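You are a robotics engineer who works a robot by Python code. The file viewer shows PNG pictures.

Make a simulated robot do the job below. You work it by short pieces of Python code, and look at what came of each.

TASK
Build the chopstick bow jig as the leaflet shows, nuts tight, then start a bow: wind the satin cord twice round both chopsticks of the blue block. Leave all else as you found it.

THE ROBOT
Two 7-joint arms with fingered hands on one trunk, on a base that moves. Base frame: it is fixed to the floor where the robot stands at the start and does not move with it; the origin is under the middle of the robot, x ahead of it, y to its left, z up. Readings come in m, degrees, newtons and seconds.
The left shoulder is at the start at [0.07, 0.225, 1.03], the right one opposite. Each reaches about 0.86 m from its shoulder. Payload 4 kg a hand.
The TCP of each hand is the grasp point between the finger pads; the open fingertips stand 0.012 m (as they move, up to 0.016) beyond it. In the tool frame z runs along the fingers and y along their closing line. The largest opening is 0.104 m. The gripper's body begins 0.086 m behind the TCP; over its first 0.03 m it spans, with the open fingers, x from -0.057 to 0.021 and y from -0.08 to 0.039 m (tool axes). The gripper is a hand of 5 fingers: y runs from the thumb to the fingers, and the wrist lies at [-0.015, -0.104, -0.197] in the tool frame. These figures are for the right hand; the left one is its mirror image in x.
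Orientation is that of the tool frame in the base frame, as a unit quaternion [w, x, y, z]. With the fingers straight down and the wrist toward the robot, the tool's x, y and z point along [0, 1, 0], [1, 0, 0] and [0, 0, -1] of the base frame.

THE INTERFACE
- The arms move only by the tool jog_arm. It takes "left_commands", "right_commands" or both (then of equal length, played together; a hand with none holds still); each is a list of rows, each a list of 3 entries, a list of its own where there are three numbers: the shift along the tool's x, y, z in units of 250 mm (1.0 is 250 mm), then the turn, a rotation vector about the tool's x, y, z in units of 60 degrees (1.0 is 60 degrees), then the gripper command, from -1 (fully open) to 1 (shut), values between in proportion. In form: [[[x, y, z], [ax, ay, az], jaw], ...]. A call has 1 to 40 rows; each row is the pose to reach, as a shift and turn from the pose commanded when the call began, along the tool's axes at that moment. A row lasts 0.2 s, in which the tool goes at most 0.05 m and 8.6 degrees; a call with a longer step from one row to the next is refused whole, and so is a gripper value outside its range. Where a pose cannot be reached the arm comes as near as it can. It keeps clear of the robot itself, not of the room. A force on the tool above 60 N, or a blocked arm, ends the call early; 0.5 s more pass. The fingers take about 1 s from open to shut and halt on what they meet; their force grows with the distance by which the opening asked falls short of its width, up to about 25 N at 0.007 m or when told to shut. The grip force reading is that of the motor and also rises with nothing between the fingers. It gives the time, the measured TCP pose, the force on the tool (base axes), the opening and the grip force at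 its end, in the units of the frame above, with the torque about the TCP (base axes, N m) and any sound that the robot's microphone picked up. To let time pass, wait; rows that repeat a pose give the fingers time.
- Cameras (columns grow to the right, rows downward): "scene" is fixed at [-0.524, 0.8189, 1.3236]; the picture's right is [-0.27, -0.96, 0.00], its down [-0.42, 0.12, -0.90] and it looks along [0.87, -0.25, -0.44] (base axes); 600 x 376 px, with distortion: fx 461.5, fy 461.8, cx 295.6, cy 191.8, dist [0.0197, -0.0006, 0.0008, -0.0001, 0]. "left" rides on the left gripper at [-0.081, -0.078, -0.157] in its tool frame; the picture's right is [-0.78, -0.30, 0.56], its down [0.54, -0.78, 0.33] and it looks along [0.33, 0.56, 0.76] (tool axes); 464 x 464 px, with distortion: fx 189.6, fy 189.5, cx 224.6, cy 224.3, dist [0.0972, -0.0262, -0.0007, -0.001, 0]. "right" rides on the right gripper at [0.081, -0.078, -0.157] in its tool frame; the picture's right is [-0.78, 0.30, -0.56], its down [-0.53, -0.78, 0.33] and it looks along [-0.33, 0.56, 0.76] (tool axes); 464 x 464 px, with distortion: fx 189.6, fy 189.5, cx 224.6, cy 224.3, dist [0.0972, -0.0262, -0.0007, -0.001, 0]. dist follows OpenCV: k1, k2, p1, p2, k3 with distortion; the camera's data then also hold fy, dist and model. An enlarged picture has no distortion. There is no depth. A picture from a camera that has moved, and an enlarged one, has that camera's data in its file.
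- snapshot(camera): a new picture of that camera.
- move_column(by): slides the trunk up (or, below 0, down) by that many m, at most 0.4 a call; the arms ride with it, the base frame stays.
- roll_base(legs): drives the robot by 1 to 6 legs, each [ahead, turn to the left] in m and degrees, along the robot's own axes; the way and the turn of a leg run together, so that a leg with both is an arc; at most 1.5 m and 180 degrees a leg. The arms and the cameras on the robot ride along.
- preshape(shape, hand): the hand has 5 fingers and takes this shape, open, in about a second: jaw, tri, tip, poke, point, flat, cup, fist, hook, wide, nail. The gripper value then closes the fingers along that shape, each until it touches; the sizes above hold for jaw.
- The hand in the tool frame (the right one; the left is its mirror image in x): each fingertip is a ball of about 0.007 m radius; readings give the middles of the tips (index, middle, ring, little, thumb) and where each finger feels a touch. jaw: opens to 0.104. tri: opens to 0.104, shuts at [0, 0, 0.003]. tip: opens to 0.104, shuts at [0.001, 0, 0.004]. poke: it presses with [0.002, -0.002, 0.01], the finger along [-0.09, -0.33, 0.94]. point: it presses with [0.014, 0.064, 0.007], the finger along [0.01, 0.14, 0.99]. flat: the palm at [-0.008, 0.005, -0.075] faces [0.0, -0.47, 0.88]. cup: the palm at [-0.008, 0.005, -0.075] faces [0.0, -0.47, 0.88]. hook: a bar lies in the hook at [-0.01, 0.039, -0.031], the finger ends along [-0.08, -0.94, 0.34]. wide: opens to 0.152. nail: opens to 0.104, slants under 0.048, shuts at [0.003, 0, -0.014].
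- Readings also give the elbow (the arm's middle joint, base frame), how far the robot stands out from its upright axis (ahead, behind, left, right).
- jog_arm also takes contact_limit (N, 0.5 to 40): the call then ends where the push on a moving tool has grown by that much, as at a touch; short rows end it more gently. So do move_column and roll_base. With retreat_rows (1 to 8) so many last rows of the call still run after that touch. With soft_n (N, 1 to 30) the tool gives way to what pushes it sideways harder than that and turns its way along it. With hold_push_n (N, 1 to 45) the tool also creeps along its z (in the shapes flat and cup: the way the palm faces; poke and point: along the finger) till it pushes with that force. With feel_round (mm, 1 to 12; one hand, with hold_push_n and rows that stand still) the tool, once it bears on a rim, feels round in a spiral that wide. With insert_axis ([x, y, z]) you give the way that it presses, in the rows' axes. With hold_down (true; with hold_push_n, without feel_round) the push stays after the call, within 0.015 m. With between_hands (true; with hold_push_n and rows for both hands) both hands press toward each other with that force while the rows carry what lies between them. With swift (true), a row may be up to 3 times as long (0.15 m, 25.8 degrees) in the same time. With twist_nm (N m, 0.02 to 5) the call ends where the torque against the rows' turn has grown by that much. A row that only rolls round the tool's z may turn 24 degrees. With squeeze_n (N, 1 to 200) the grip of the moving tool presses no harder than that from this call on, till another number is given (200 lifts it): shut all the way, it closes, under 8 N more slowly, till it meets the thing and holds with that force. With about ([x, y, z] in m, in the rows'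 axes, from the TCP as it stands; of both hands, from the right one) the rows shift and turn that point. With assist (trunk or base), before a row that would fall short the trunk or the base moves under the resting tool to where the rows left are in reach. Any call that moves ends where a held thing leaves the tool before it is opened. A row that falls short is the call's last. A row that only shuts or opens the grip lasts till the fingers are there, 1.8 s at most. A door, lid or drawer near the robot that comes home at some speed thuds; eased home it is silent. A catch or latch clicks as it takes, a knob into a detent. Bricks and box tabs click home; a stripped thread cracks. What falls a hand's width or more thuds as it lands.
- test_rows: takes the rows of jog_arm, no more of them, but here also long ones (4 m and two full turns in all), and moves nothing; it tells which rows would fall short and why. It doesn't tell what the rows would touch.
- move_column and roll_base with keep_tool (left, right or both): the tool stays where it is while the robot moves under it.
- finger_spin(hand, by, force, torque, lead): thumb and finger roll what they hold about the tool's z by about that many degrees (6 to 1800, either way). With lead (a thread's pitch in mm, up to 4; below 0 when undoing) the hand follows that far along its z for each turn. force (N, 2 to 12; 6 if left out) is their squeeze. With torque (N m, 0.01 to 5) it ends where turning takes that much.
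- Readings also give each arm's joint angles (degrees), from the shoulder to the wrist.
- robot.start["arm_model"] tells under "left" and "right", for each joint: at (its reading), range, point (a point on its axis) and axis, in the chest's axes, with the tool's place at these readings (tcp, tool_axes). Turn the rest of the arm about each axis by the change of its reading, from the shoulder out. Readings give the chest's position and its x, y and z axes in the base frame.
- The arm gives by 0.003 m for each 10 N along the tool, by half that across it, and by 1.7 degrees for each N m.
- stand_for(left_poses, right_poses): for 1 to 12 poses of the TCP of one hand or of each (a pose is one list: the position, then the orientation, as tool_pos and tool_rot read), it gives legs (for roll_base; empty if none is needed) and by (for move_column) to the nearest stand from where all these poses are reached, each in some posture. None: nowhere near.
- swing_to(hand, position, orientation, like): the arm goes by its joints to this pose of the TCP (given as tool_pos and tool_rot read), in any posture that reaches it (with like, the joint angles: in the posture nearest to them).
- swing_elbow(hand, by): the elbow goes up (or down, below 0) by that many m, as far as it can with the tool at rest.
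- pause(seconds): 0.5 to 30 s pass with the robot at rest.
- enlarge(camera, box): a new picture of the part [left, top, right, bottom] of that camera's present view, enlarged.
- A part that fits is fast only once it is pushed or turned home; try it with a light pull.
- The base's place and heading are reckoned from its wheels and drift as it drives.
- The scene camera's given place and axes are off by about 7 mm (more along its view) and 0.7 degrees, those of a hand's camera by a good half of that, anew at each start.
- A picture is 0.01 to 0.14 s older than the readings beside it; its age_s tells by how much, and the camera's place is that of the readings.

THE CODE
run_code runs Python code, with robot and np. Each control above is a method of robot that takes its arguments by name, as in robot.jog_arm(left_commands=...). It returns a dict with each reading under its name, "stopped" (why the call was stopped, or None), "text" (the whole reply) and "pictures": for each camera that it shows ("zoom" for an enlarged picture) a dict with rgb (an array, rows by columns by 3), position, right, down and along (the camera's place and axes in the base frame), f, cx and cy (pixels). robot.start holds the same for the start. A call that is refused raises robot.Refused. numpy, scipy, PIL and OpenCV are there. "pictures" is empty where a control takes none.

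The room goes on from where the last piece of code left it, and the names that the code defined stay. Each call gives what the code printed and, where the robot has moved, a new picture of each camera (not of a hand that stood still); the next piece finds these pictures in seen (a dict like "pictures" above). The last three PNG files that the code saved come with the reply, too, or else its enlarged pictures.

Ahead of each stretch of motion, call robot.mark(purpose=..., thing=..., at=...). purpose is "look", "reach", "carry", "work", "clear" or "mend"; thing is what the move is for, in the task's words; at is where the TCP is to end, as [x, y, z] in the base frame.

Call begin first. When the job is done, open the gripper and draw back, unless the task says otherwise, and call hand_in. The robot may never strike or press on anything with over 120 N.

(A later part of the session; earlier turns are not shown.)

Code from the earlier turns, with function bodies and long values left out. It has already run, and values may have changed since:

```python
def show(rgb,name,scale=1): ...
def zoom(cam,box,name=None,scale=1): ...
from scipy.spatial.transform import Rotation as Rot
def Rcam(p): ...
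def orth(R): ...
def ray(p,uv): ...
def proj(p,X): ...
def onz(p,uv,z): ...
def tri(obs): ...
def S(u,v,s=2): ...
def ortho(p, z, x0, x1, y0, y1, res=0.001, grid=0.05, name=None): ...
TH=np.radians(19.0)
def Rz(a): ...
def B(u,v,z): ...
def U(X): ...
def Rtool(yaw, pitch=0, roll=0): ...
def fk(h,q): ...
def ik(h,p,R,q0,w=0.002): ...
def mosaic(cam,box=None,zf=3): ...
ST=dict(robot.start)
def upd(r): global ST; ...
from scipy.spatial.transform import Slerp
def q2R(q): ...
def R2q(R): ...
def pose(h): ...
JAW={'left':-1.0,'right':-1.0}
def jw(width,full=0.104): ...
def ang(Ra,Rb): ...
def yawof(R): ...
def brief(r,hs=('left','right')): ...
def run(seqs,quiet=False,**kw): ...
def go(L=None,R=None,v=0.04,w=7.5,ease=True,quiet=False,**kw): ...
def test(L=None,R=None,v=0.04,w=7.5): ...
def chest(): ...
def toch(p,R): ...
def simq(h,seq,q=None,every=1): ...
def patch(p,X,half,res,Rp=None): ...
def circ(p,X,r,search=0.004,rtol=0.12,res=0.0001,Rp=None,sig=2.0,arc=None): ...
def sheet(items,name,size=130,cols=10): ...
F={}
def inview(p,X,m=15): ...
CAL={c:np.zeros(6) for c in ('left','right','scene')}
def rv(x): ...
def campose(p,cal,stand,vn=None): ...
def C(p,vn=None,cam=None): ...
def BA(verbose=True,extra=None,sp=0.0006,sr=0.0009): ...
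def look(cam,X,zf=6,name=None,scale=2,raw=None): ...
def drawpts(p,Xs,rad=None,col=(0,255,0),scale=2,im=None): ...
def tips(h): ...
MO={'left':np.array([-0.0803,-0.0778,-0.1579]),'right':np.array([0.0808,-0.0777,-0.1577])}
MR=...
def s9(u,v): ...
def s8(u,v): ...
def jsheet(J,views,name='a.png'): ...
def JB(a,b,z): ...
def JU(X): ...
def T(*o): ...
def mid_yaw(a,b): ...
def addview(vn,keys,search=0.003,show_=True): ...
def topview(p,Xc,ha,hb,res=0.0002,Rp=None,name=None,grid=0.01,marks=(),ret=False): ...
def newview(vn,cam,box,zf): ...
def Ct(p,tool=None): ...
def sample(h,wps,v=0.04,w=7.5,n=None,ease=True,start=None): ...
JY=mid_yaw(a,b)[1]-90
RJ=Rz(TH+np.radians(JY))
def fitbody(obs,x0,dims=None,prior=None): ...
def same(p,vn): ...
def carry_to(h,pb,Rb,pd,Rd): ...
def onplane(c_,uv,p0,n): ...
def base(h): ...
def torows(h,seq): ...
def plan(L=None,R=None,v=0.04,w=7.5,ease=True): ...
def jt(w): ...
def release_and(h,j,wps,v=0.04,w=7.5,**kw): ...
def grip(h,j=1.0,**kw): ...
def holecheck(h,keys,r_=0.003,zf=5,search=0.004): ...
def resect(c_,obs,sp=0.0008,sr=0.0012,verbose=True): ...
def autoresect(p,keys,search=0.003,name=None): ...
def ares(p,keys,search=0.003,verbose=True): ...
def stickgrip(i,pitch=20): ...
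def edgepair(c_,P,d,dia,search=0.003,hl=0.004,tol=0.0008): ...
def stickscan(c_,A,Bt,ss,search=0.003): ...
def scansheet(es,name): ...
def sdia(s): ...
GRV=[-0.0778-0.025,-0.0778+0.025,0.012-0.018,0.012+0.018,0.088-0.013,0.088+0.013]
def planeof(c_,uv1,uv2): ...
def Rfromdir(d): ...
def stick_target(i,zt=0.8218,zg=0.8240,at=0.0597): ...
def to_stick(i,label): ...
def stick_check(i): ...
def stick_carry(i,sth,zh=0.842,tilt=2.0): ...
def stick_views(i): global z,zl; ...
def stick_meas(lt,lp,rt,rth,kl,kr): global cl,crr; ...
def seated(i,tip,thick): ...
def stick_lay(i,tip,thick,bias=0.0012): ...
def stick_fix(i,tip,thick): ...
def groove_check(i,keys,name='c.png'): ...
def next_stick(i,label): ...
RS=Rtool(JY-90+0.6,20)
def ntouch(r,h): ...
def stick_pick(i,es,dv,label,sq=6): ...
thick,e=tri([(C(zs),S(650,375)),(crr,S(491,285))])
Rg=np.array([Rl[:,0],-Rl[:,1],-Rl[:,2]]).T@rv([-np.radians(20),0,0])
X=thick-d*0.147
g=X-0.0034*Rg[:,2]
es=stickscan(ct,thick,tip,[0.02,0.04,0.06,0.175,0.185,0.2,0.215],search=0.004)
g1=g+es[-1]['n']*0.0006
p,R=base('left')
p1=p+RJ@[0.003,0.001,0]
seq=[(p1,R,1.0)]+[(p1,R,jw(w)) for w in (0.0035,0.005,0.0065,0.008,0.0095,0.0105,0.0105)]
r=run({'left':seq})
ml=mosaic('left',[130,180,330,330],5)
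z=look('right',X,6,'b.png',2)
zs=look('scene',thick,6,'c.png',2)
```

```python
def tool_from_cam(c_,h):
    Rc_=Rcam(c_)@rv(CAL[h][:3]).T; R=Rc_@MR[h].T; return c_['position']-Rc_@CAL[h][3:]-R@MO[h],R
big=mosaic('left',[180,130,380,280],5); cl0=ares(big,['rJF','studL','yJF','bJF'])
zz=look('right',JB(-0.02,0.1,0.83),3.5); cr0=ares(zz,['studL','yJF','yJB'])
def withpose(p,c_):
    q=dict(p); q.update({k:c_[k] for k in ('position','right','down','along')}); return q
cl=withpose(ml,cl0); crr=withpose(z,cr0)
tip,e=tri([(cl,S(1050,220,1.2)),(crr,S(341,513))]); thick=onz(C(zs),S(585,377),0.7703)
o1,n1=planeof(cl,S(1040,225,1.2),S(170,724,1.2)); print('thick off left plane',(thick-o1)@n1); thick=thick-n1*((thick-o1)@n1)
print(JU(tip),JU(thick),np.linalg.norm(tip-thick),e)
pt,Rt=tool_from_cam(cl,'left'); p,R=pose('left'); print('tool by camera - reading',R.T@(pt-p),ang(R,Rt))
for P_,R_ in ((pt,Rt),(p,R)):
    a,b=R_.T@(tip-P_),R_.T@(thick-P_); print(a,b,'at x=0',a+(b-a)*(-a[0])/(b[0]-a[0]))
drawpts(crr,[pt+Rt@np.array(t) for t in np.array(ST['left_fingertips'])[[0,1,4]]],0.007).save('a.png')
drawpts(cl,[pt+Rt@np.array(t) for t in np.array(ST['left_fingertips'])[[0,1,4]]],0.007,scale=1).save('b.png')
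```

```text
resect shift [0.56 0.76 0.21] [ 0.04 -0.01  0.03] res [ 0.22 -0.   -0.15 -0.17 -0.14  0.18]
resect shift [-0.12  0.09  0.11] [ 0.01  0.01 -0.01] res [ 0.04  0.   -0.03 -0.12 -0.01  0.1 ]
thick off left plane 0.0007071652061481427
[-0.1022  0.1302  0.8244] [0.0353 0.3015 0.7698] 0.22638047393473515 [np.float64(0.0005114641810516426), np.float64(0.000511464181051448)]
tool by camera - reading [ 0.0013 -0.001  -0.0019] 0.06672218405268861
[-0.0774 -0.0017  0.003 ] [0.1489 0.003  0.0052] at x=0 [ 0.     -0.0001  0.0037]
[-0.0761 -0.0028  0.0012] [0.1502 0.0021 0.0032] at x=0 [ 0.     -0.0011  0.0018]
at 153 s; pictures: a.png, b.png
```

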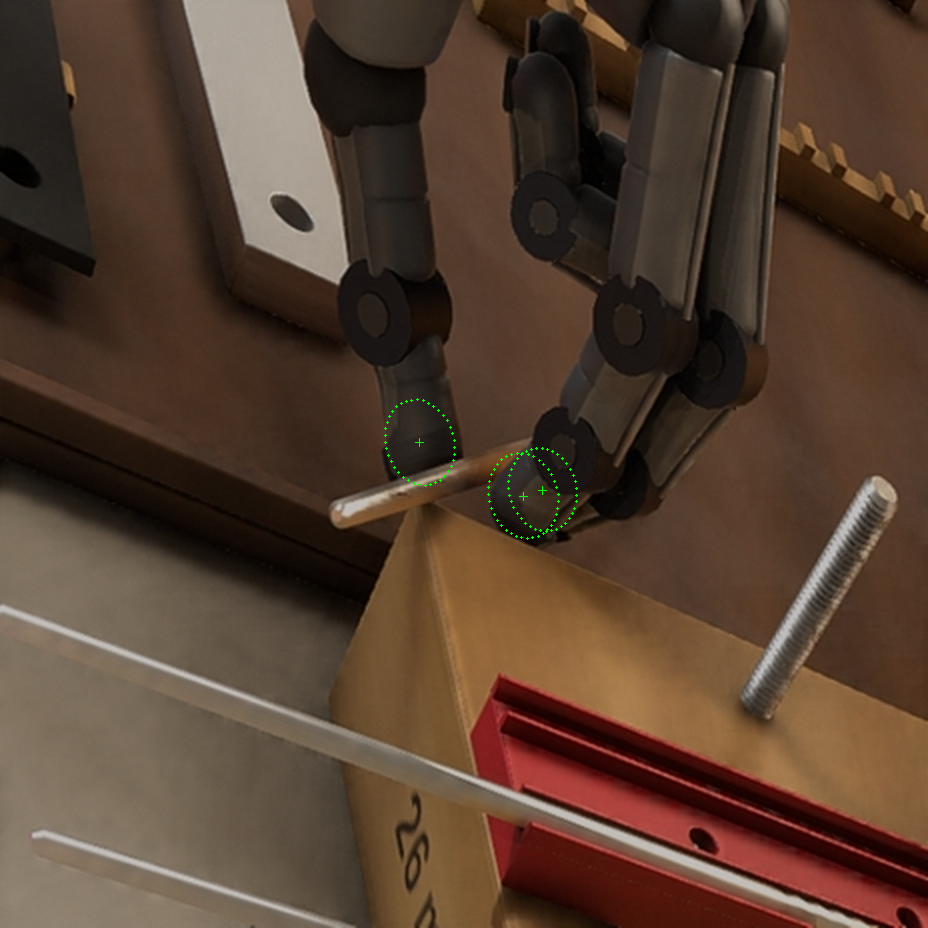

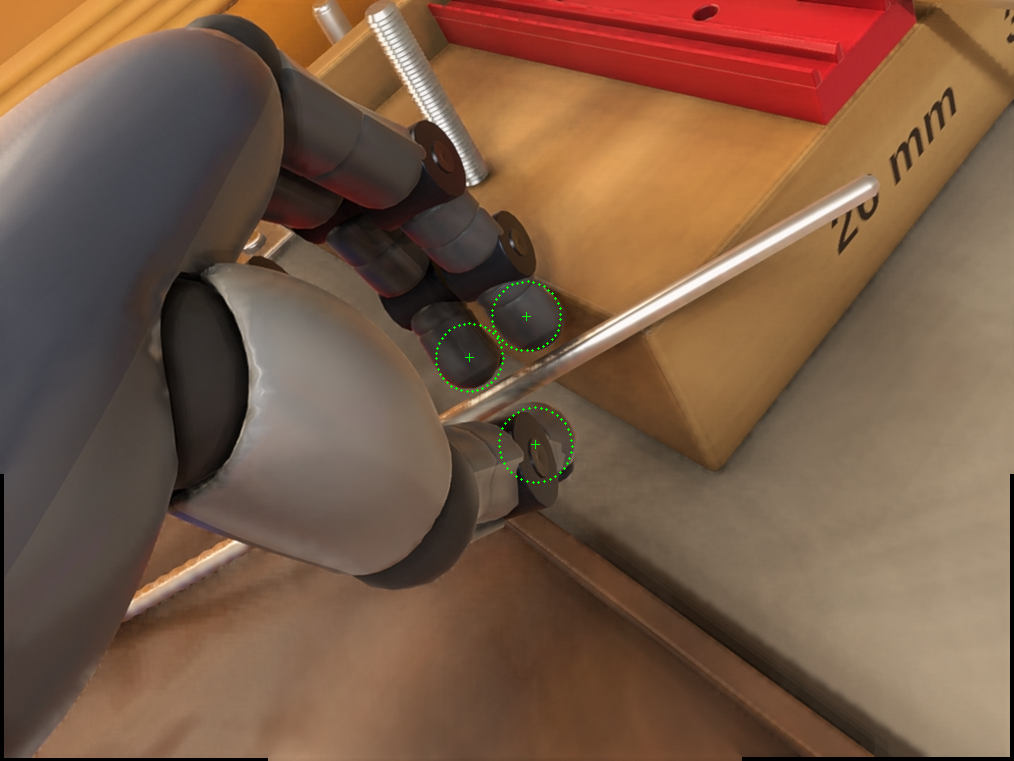

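```python
p,R=base('left'); p1=p+R@[0.002,-0.0004,-0.0013]; R1=R@rv(np.radians([0,-0.55,1.2]))
r=run({'left':[(p1,R1,JAW['left']),(p1,R1,JAW['left'])]})
r=grip('left',squeeze_n=6); print(ST['left_fingertips'])
```

```text
left uvz [0.6884 0.1434 0.8091] yaw -32.22 z-axis [ 0.14 -0.39 -0.91] F [0.4, -0.7, 1.0] T [0.03, 0.02, 0.01] w 0.0118 g 0.1 q [0.9, 47.2, -15.9, 115.9, 66.7, -42.0, -8.2]
  > left joints allow a turn about the tool's z of: [190.0, -110.0]
left uvz [0.6884 0.1433 0.8092] yaw -32.22 z-axis [ 0.14 -0.39 -0.91] F [1.2, -0.1, 0.4] T [0.03, -0.03, 0.0] w 0.0023 g 6.0 q [0.9, 47.2, -15.9, 115.8, 66.8, -41.9, -8.3]
  > left_mean force: [0.15, 0.13, 0.52]
  > left_touch: [[-0.0075, 0.0016, 0.0046], [0.0096, 0.0016, 0.0055], -, -, [0.0002, -0.0032, 0.0038]]
  > right_mean force: [0.24, -0.09, -0.12]
  > left joints allow a turn about the tool's z of: [190.0, -110.0]
[[-0.008, 0.0069, 0.0032], [0.009, 0.0078, 0.0047], [0.0247, -0.0066, -0.0596], [0.0357, -0.0078, -0.0644], [0.0, -0.0095, 0.0028]]
at 155 s; pictures: scene, left
```

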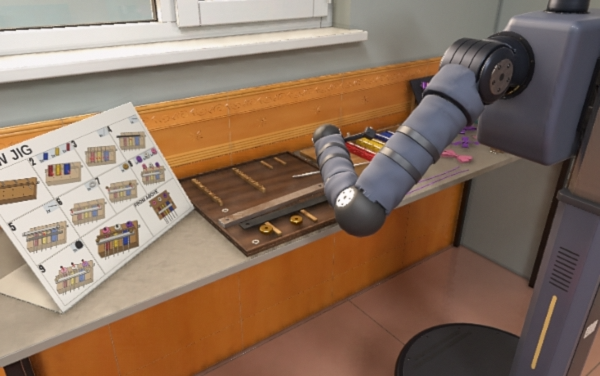

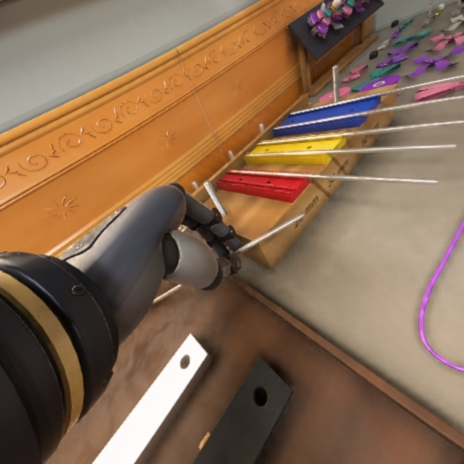

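```python
p,R=base('left'); sth=0.148
Rh=rv(-RJ[:,1]*np.radians(3.5))@RS; hov=JB(0.053-sth,GRV[5],0.841)+Rh[:,1]*0.001-Rh[:,2]*0.004
wl=[(p+[0,0,0.012],R,None,0.012),(p+[0,0,0.055],Rtool(-38,20,0),None,0.03),(JB(-0.075,0.17,0.895),Rtool(-54,20,0),None,0.04),(hov+RJ@[-0.002,0.010,0.052],Rh,None,0.04),(hov+RJ@[-0.002,0,0.018],Rh,None,0.03),(hov,Rh,None,0.018)]
robot.mark(purpose='carry',thing='sixth chopstick',at=list(JB(0.06-sth,GRV[5],0.828)))
s=plan(wl,w=8)
for a,b,_ in s['left']: print(np.round(JU(a),3),np.round(JU(a+b@[0.149,0,0.012]),3))
r=run(s); stick_views(5)
```

```text
[-0.054  0.192  0.814] [0.037 0.301 0.767]
[-0.054  0.192  0.83 ] [0.039 0.302 0.79 ]
[-0.054  0.192  0.852] [0.042 0.304 0.831]
[-0.059  0.187  0.871] [0.045 0.293 0.86 ]
[-0.069  0.176  0.886] [0.049 0.268 0.875]
[-0.077  0.165  0.895] [0.052 0.239 0.884]
[-0.082  0.152  0.896] [0.056 0.209 0.887]
[-0.087  0.139  0.896] [0.057 0.177 0.89 ]
[-0.092  0.126  0.897] [0.056 0.144 0.892]
[-0.096  0.113  0.893] [0.053 0.115 0.89 ]
[-0.097  0.104  0.873] [0.052 0.102 0.87 ]
[-0.096  0.101  0.852] [0.053 0.099 0.85 ]
[-0.095  0.101  0.845] [0.054 0.099 0.843]
left uvz [0.6488 0.0509 0.8451] yaw -89.49 z-axis [ 0.064 -0.341 -0.938] F [-0.1, 0.0, 0.1] T [0.02, 0.01, -0.02] w 0.0023 g 6.1 q [24.3, 41.5, -32.5, 110.4, 91.4, -65.5, -54.7]
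  > left_touch: [[-0.0089, 0.0022, 0.0039], [0.0093, 0.0011, 0.0047], -, -, [0.0004, -0.0034, 0.0038]]
  > left joints allow a turn about the tool's z of: [160.0, -130.0]
at 158 s; pictures: scene, left, b.png, a.png
```

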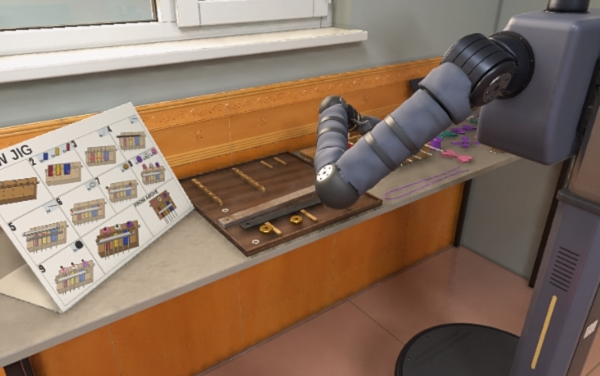

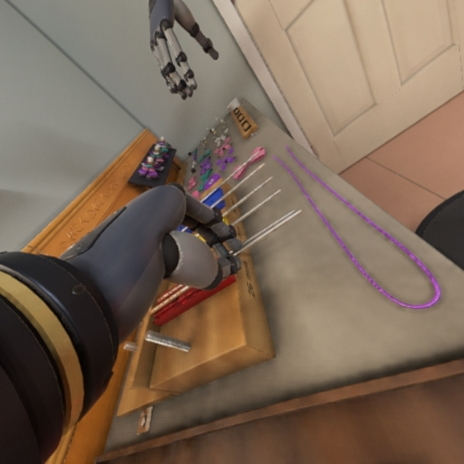

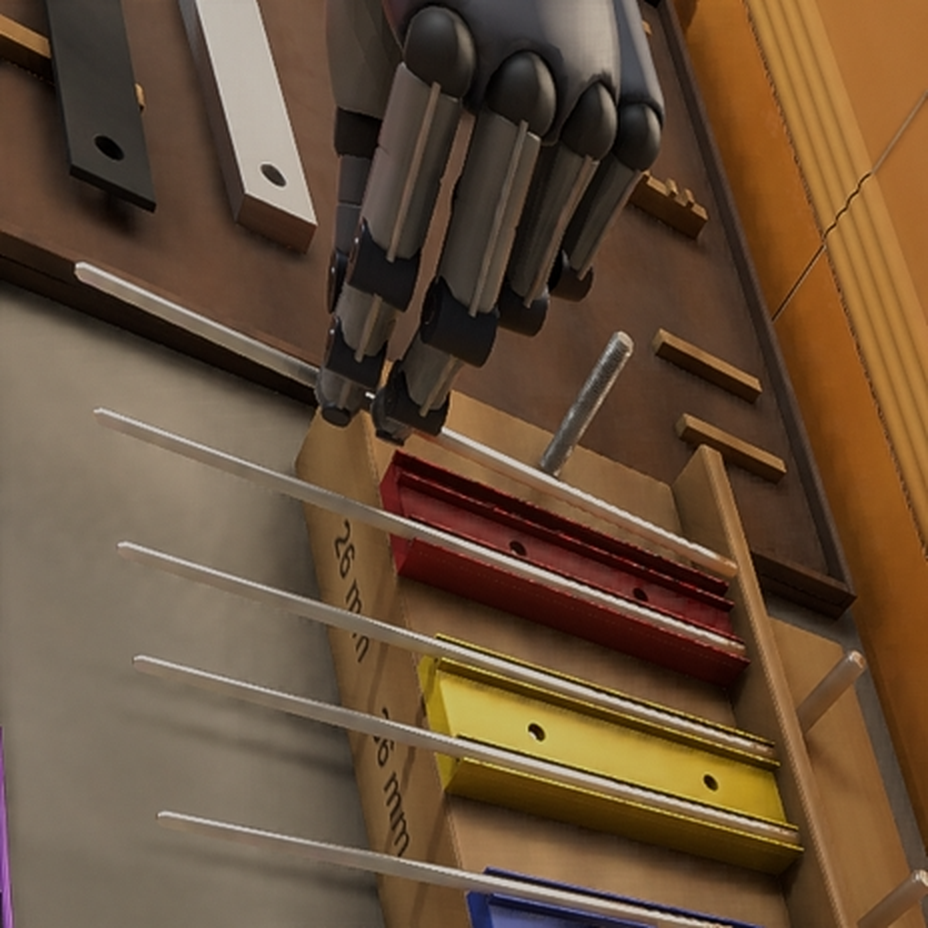

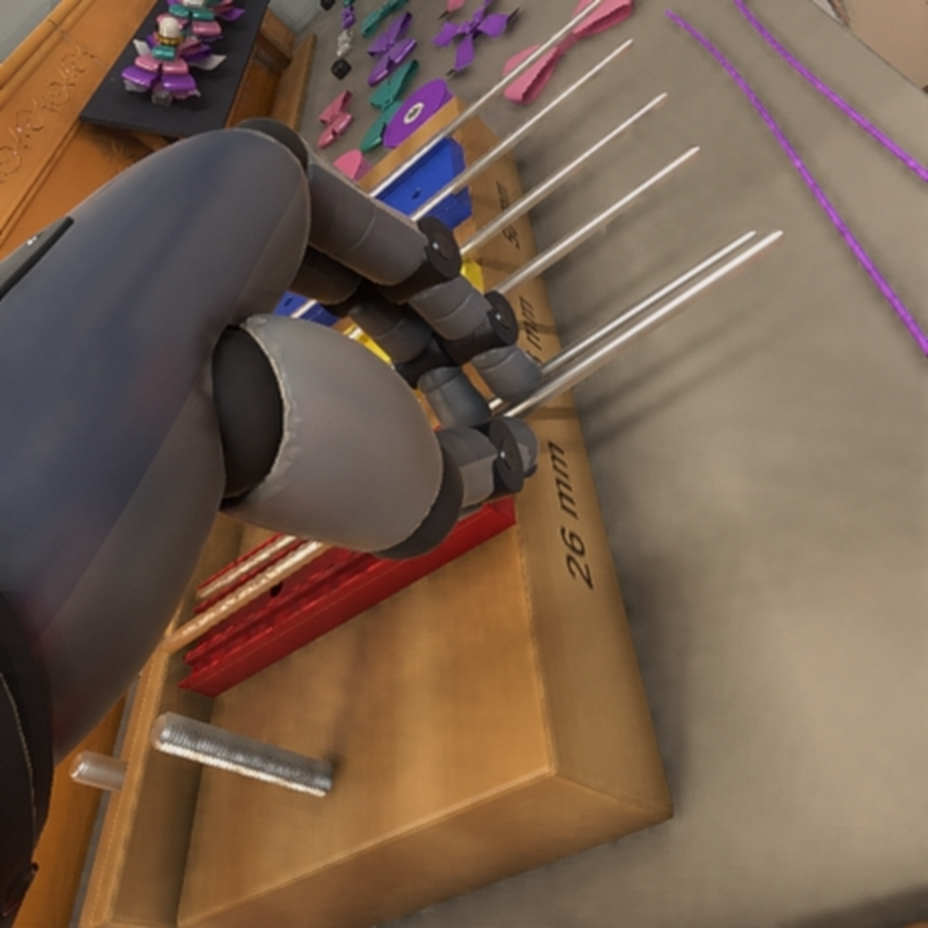

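```python
tip,thick=stick_meas((780,235),(172,643),(77,268),(736,571),['studL','sp1','purple'],['studL','yJF','yJB'])
if abs(np.linalg.norm(tip-thick)-0.229)<0.003: r=stick_lay(5,tip,thick,bias=0.0); es=groove_check(5,['yJF','yJB','studL']); zl=look('left',JB(-0.075,GRV[5],0.83),2,'a.png',2)
```

```text
resect shift [-0.08  0.28  0.04] [ 0.01  0.01 -0.  ] res [ 0.02  0.06  0.01 -0.1  -0.03  0.01]
resect shift [0.43 1.   0.44] [ 0.09 -0.01  0.08] res [-0.04 -0.22 -0.1   0.2   0.07  0.07]
tip [-0.1748  0.101   0.8413] thick [0.0542 0.0989 0.835 ] len 0.229056030505863 6.50362193813653e-05
in tool [-0.0791 -0.0005 -0.001 ] [ 0.1491 -0.0032  0.0187]
left uvz [0.6547 0.0537 0.8295] yaw -89.14 z-axis [ 0.08  -0.339 -0.937] F [-0.1, 0.2, -0.1] T [0.0, -0.01, 0.01] w 0.0023 g 5.8 q [23.3, 40.9, -32.9, 108.5, 90.7, -64.3, -57.1]
  > left_touch: [[-0.0087, -0.0001, 0.004], [0.0093, 0.0011, 0.0049], -, -, [0.0001, -0.0031, 0.0037]]
  > left joints allow a turn about the tool's z of: [160.0, -140.0]
[(np.float64(-0.8), np.float64(4.8)), (np.float64(-0.8), np.float64(4.8)), (np.float64(-0.8), np.float64(4.8)), (np.float64(-0.9), np.float64(5.0))]
at 159 s; pictures: scene, left, c.png, a.png
```

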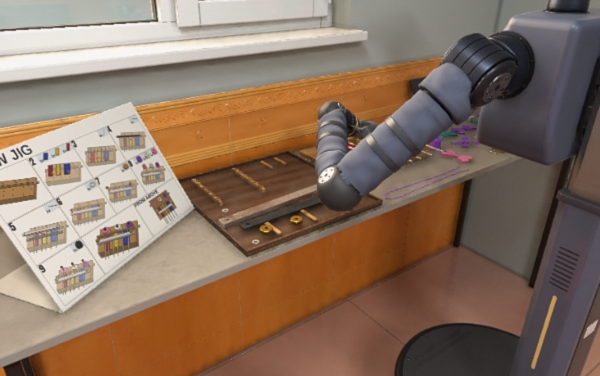

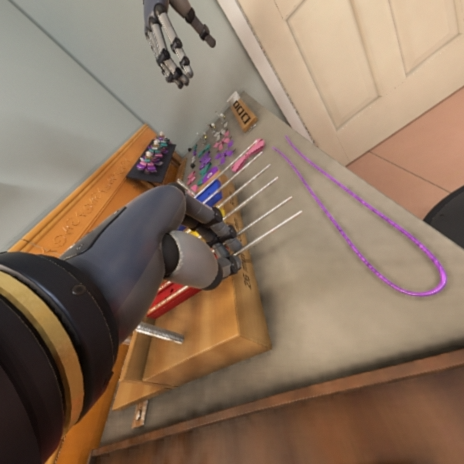

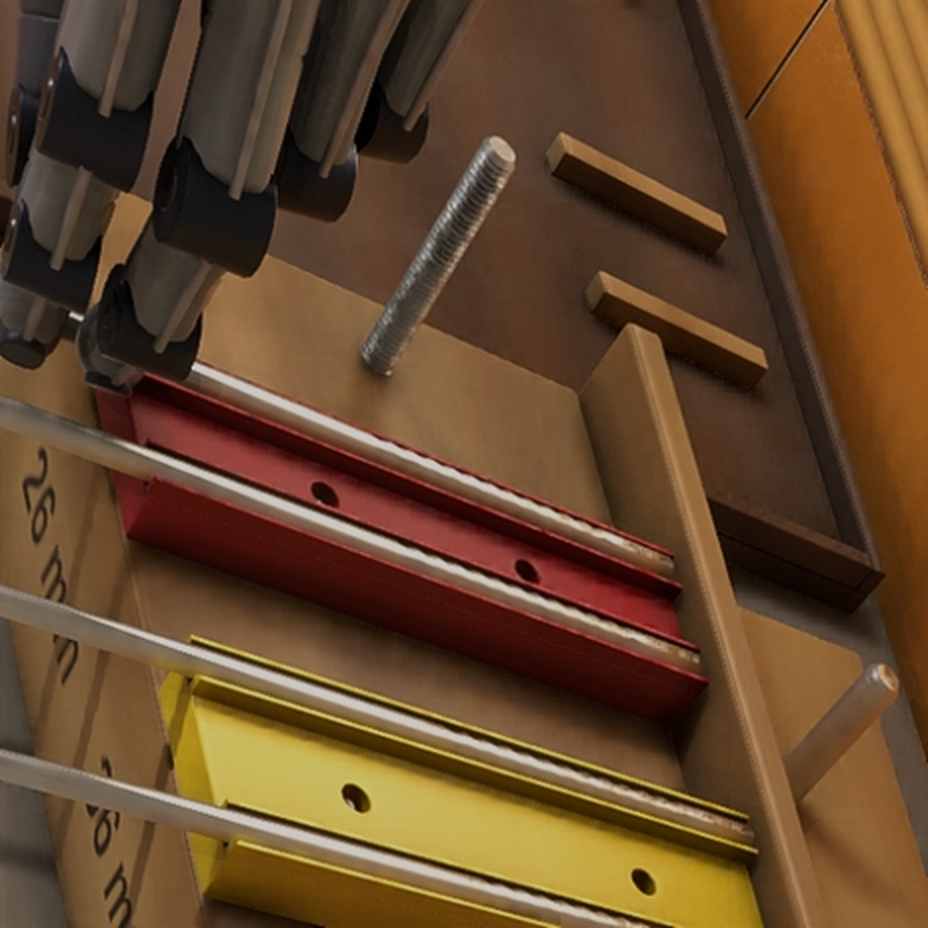

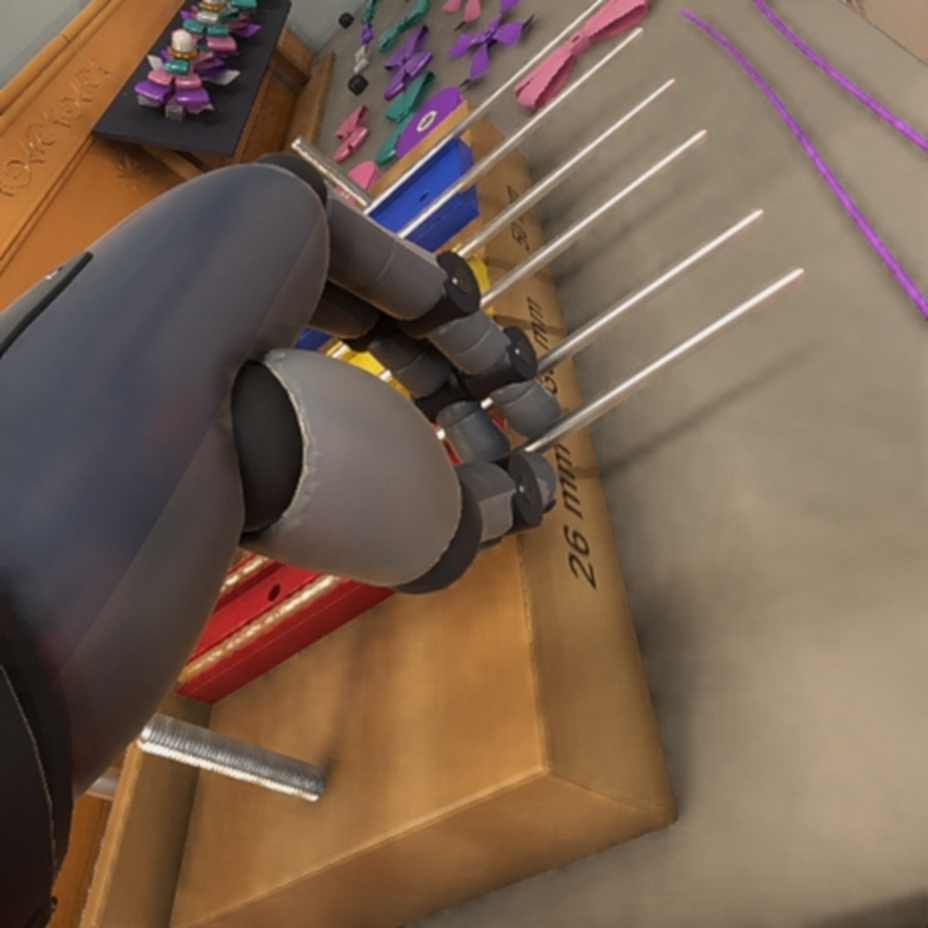

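```python
sc,sy=mid_yaw(F['stripL'][0],F['stripR'][0]); sy-=90; Rst=Rtool(sy); print(U(sc),sy)
gS=sc-0.021*Rst[:,0]
p,R=base('left')
wl=[(p-0.018*R[:,2],R,None,0.01),(p-0.018*R[:,2]+[0,0,0.03],R,None,0.025),(B(0.62,0.2,0.885),Rtool(-35,10),jw(0.033)),(np.r_[gS[:2],0.845]+B(0,-0.01,0),Rst,None),(np.r_[gS[:2],0.802],Rst,None,0.025)]
test(wl)
robot.mark(purpose='reach',thing='black strip',at=list(np.r_[gS[:2],0.781]))
r=release_and('left',jw(0.0115),wl); print(ST['left_fingertips'])
F['stripR'][1]=F['stripL'][1]=F['barR'][1]=F['barL'][1]=0.0047
o=holecheck('left',['stripR','barR','nutR'])
z=look('right',JB(-0.055,0.0,0.83),2.8,'b.png',2); zl=look('left',pose('left')[0],2.5,'a.png',2)
```

```text
[0.6058 0.3542 0.7793] 1.099015420914597
19 rows: every row is in reach
left fingertips at the last pose, as now bent (base frame): [[0.476, 0.505, 0.799], [0.469, 0.522, 0.798], [0.453, 0.533, 0.868], [0.447, 0.544, 0.873], [0.457, 0.508, 0.799]]
left uvz [0.606  0.3334 0.8036] yaw 0.70 z-axis [-0.002 -0.001 -1.   ] F [-0.3, -0.6, -0.1] T [0.01, 0.02, 0.02] w 0.0314 g 0.1 q [-30.8, 57.5, 14.9, 129.8, 38.3, -60.6, 31.1]
  > left joints allow a turn about the tool's z of: [210.0, -100.0]
[[-0.0099, 0.0237, 0.0043], [0.0088, 0.023, 0.004], [0.024, -0.0076, -0.0563], [0.0372, -0.008, -0.0622], [-0.0002, -0.024, 0.0027]]
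stripR [-0.55  1.02  0.  ] r 4.70 s 1.02
barR [-0.45  0.95  0.  ] r 5.02 s 1.23
nutR [-0.1   0.77  0.  ] r 4.31 s 1.30
at 164 s; pictures: scene, left, c.png, b.png, a.png
```

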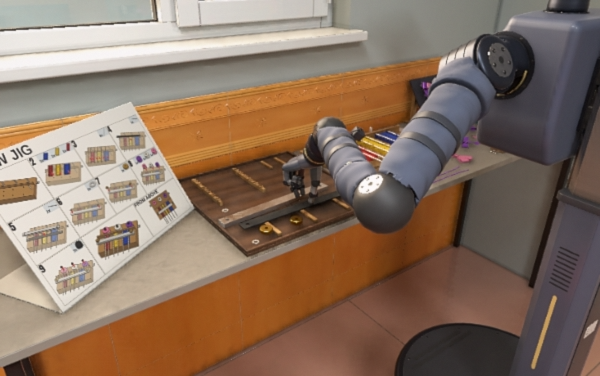

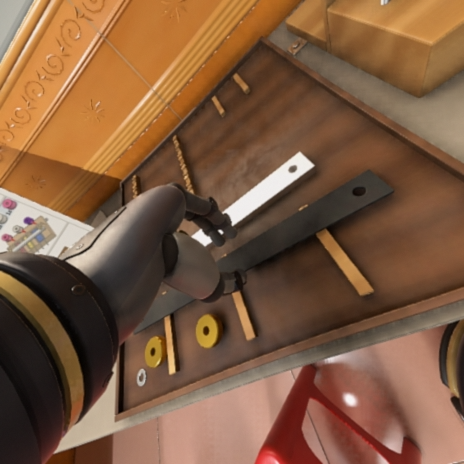

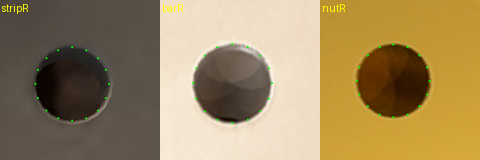

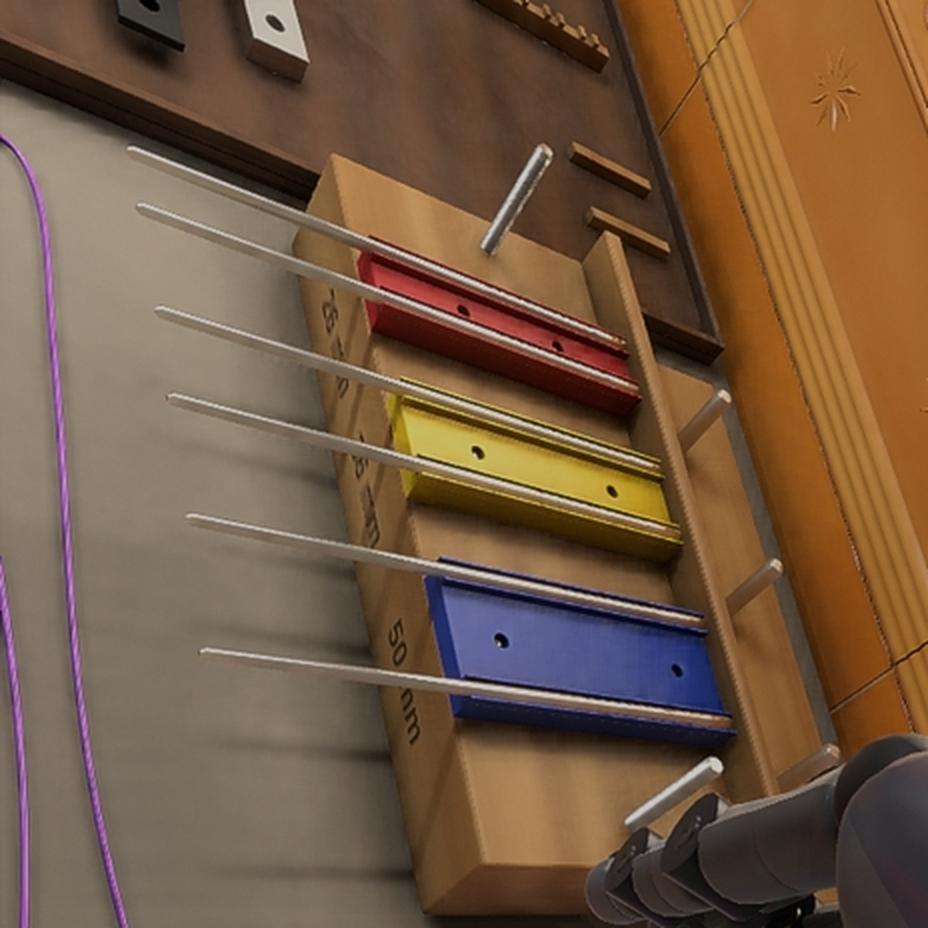

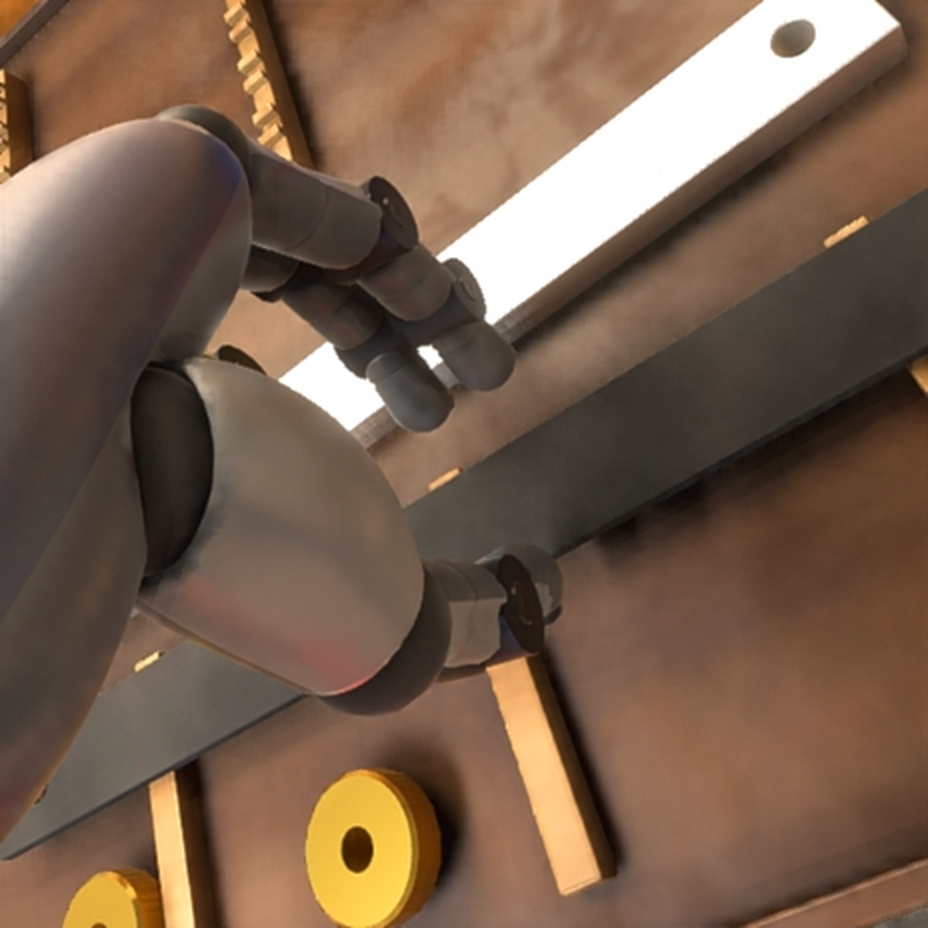

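```python
ml=mosaic('left',[190,150,410,350],5); ct=Ct(ml)
topview(ct,np.r_[sc[:2],0.7793],0.05,0.06,0.0001,Rz(TH+np.radians(sy)),'a.png',grid=0.005,marks=[(t,0.007) for t in np.array(tips('left'))[[0,1,4]]])
zz=look('left',F['stripR'][0],6,'b.png',2)
```

```text
at 164 s; pictures: a.png, b.png
```

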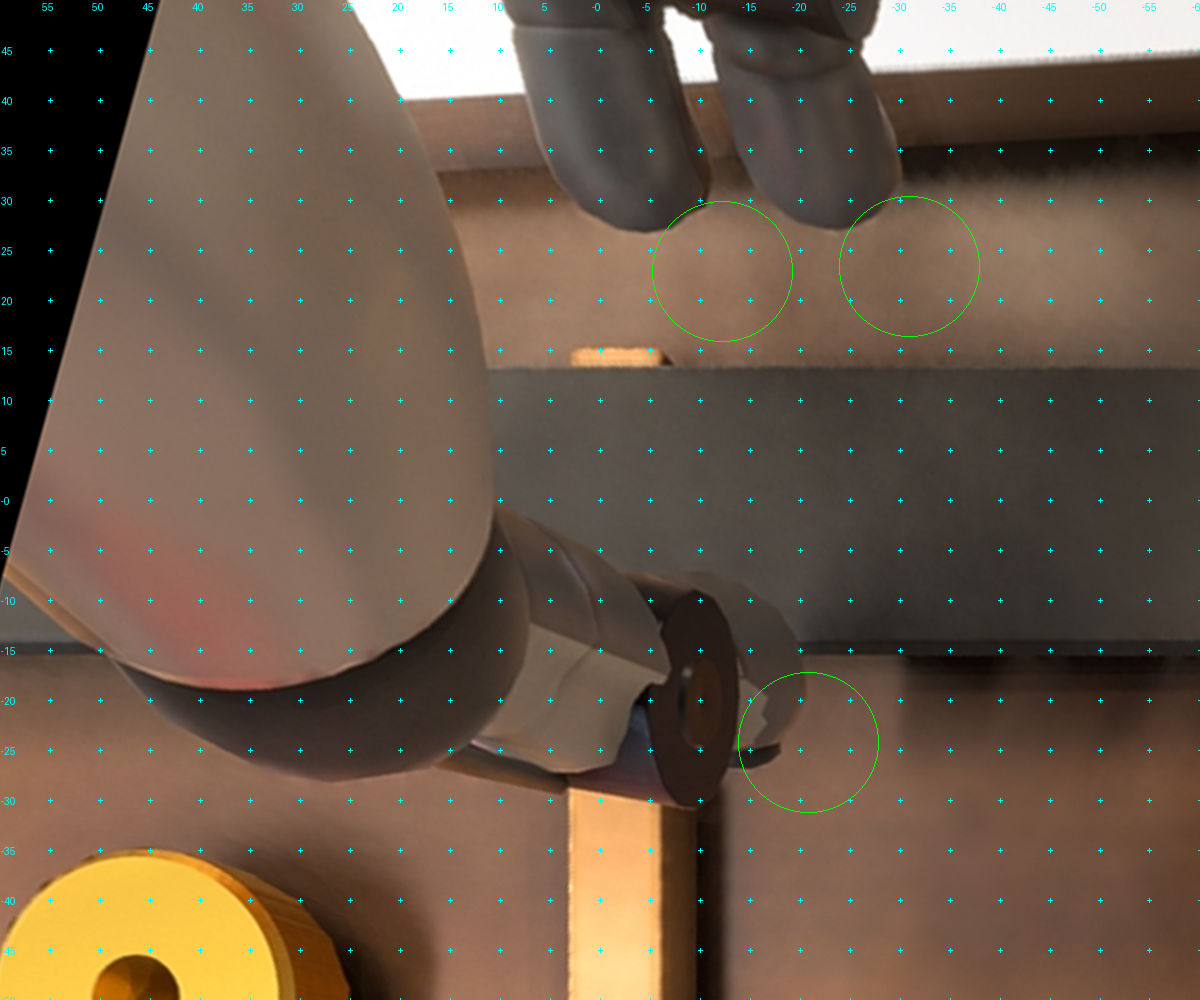

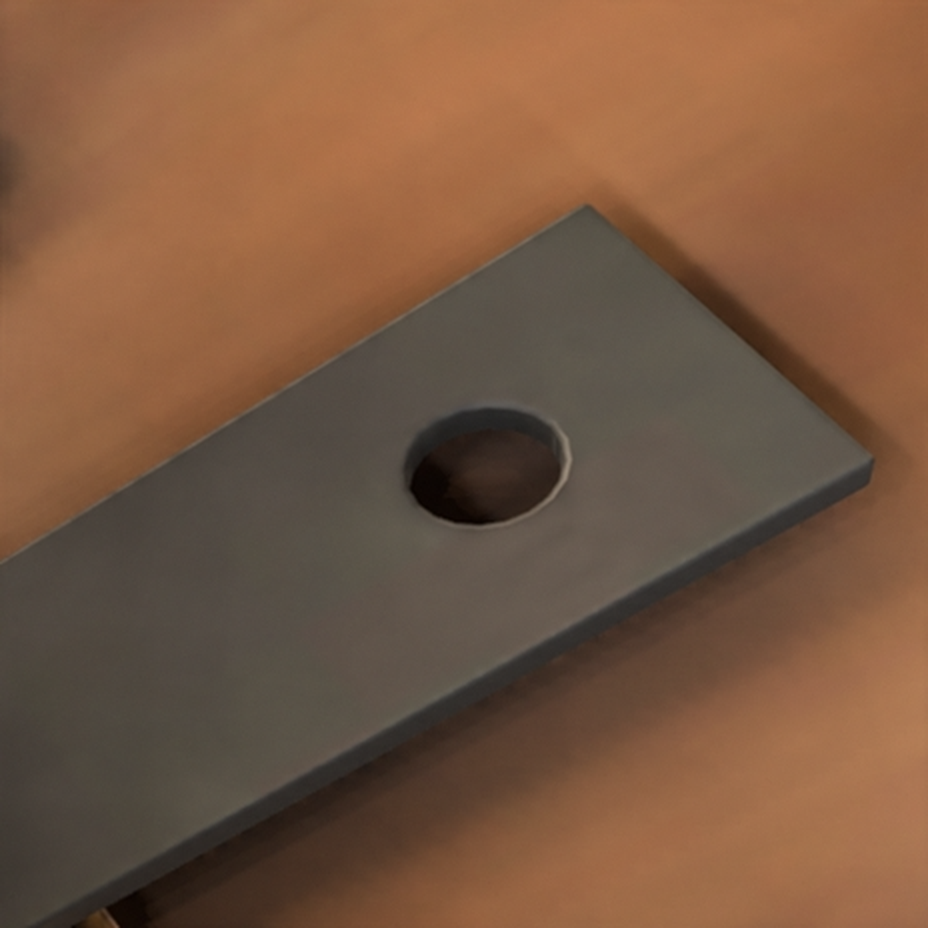

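```python
def locate(h,keys,zf=5,verbose=True):
    """tool pose from its own camera, referred to known features"""
    raw=robot.snapshot(camera=h)['pictures'][h]; obs=[]; items=[]; c0=None
    for k in keys:
        zz=look(h,F[k][0],zf,raw=raw); c_=Ct(zz)
        if not inview(c_,F[k][0]): continue
        d=circ(c_,F[k][0],F[k][1],search=0.004); items.append((k,d['vis']))
        c0=c0 or c_; obs.append((F[k][0],np.array([(d['uv'][0]-zz['cx'])/zz['f']*c0['f']+c0['cx'],(d['uv'][1]-zz['cy'])/zz['f']*c0['f']+c0['cy']])))
    c1=resect(c0,obs,sp=0.0012,sr=0.0015,verbose=verbose); sheet(items,'c.png',size=160,cols=len(items))
    return tool_from_cam(c1,h),c1
def rel(h,true,p,R):
    """target given in the camera-referred frame -> in the frame of the present tool reading"""
    p0,R0_=pose(h); D=R0_@true[1].T; return p0+D@(np.array(p)-true[0]),D@R
F['nutR'][1]=F['nutL'][1]=0.0042
tp,c1=locate('left',['stripR','barR','nutR','nutL','washF']); print(U(tp[0]),yawof(tp[1]))
g=sc-0.020*Rst[:,0]; g[2]=0.7809
g1,R1=rel('left',tp,g,Rst)
r=go([(g1+[0,0,0.010],R1,None),(g1,R1,None)],v=0.005,contact_limit=3)
if not r['stopped']:
    r=grip('left',squeeze_n=12); print(ST['left_fingertips'])
    zl=look('left',pose('left')[0],4,'a.png',2)
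```

```text
resect shift [ 0.44 -0.75  0.32] [-0.03 -0.02  0.04] res [-0.09 -0.11  0.06 -0.01  0.01  0.03 -0.06  0.06  0.09 -0.01]
[0.6061 0.3325 0.8039] 0.7361584748629155
left uvz [0.607  0.3323 0.7811] yaw 1.20 z-axis [ 0.001 -0.002 -1.   ] F [-0.1, 1.4, 0.4] T [0.01, 0.0, -0.02] w 0.0319 g 0.0 q [-29.7, 55.5, 11.2, 127.4, 35.1, -58.3, 30.9]
  > left_touch: [-, [0.009, 0.0416, 0.0011], -, -, -]
  > left joints allow a turn about the tool's z of: [220.0, -110.0]
  > stopped in row 6 (left hand): the force on the tool changed by as much as was asked; the commanded pose now lies on the row's line, as far along as the tool got
STOPPED stopped in row 6 (left hand): the force on the tool changed by as much as was asked; the commanded pose now lies on the row's line, as far along as the tool got
at 166 s; pictures: scene, left, c.png
```

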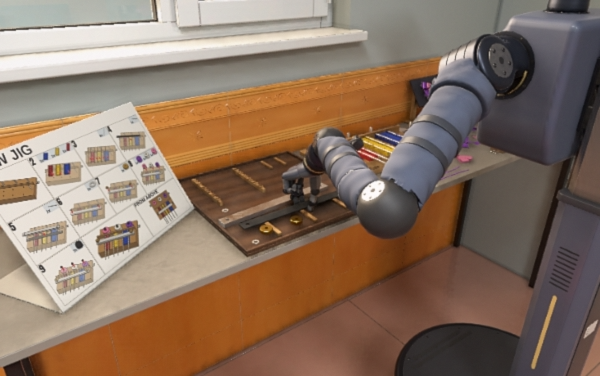

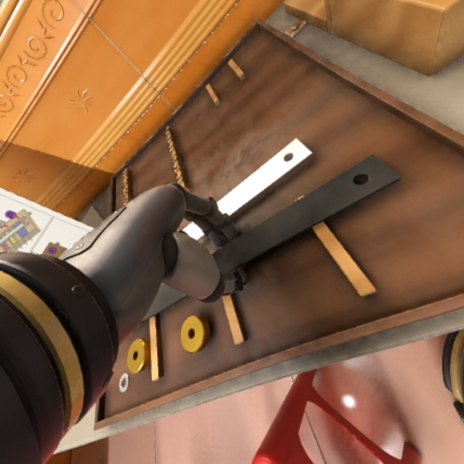

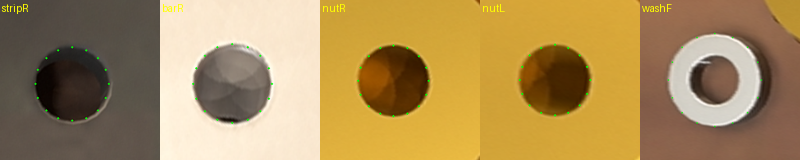

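```python
r=grip('left',squeeze_n=12); print(ST['left_fingertips'])
zl=look('left',pose('left')[0],4,'a.png',2); o=holecheck('left',['stripR'])
```

```text
left uvz [0.6073 0.3325 0.7808] yaw 1.20 z-axis [ 0.001 -0.002 -1.   ] F [-0.2, -0.1, 0.1] T [-0.02, 0.01, 0.01] w 0.0249 g 12.0 q [-29.6, 55.6, 11.1, 127.3, 35.1, -58.3, 30.9]
  > left_mean force: [-0.26, -0.02, 0.58]
  > left_touch: [[-0.0092, 0.0144, 0.0042], [0.0085, 0.0136, 0.0046], -, -, [-0.0005, -0.0137, 0.003]]
  > right_mean force: [-0.3, 0.06, 0.32]
  > left joints allow a turn about the tool's z of: [220.0, -110.0]
[[-0.009, 0.0189, 0.0038], [0.0081, 0.0192, 0.0048], [0.0253, -0.0072, -0.0584], [0.0361, -0.0079, -0.0633], [0.0002, -0.0193, 0.003]]
stripR [ 3.   -0.39  0.  ] r 4.70 s 1.01
at 167 s; pictures: scene, left, a.png, c.png
```

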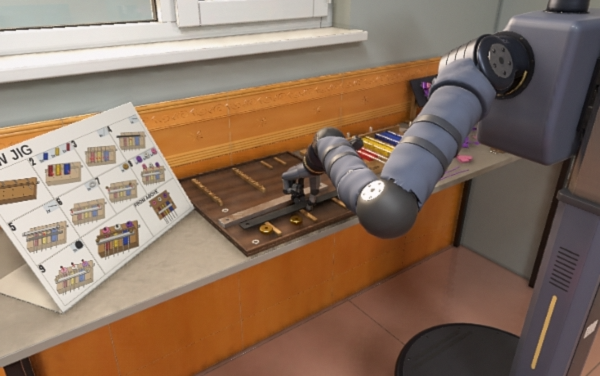

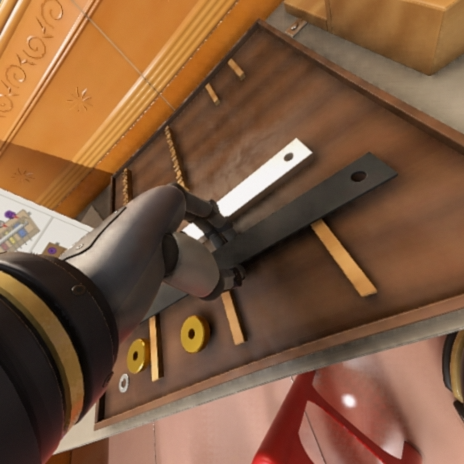

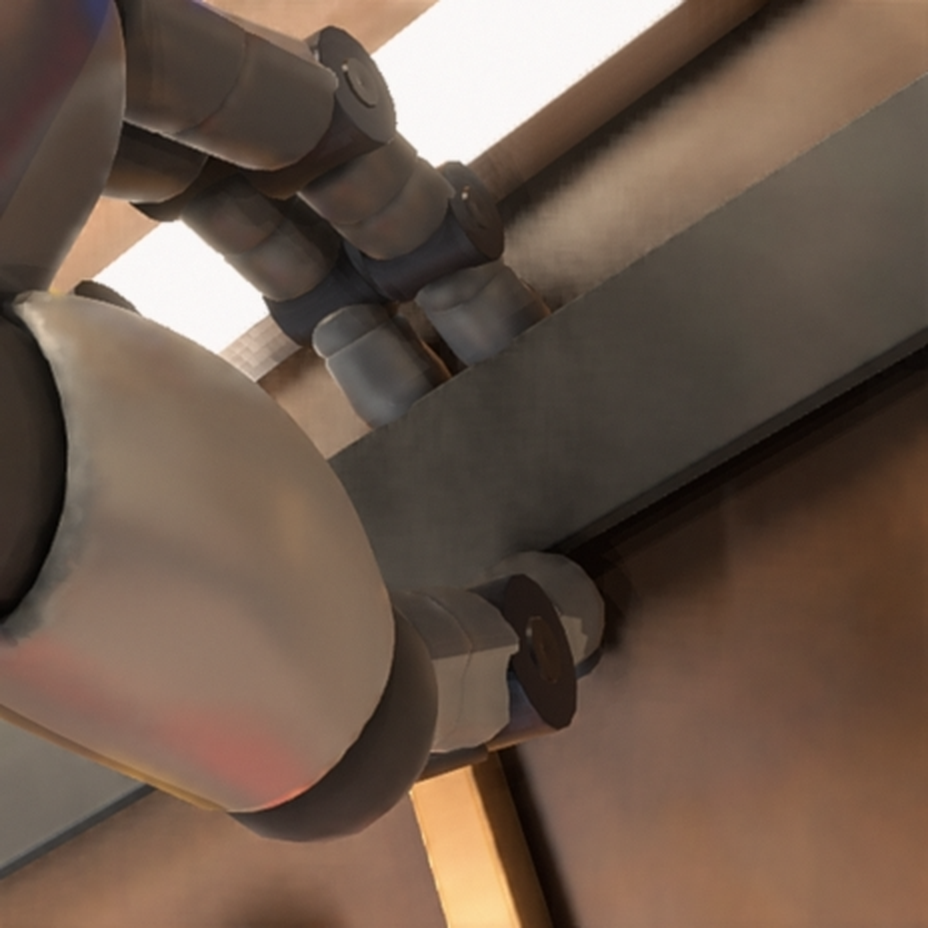

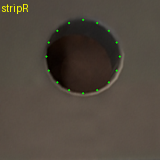

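```python
p,R=base('left'); Rj0=Rtool(JY-0.8)
hov=JB(0,-0.0215,0.886)
wl=[(p+[0,0,0.012],R,None,0.008),(p+[0,0,0.05],R,None,0.025),(B(0.65,0.30,0.895),R,None,0.035),(JB(-0.01,0.06,0.91),Rj0,None,0.045),(hov+[0,0,0.015],Rj0,None,0.03),(hov,Rj0,None,0.015)]
test(wl)
robot.mark(purpose='carry',thing='black strip',at=list(JB(0,-0.0215,0.837)))
r=go(wl)
ml=mosaic('left',[130,120,440,400],4); show(ml['rgb'],'a.png',1)
mr=mosaic('right',[170,40,300,250],6); show(mr['rgb'],'b.png',1)
zs=look('scene',JB(0,0.1,0.87),6,'c.png',2)
```

```text
18 rows: every row is in reach
left fingertips at the last pose, as now bent (base frame): [[0.75, 0.176, 0.88], [0.744, 0.192, 0.88], [0.714, 0.199, 0.942], [0.709, 0.209, 0.948], [0.711, 0.172, 0.881]]
left uvz [ 0.747  -0.0689  0.8864] yaw 0.38 z-axis [ 0.002  0.001 -1.   ] F [-0.7, -0.2, -0.2] T [0.01, -0.04, 0.01] w 0.0237 g 11.9 q [55.0, 9.8, -63.0, 101.6, 20.5, -101.1, 65.9]
  > left_touch: [[-0.0083, 0.014, 0.0037], [0.0089, 0.0139, 0.0039], -, -, [0.0013, -0.0143, 0.0034]]
  > left joints allow a turn about the tool's z of: [210.0, -110.0]
at 171 s; pictures: scene, left, a.png, b.png, c.png
```

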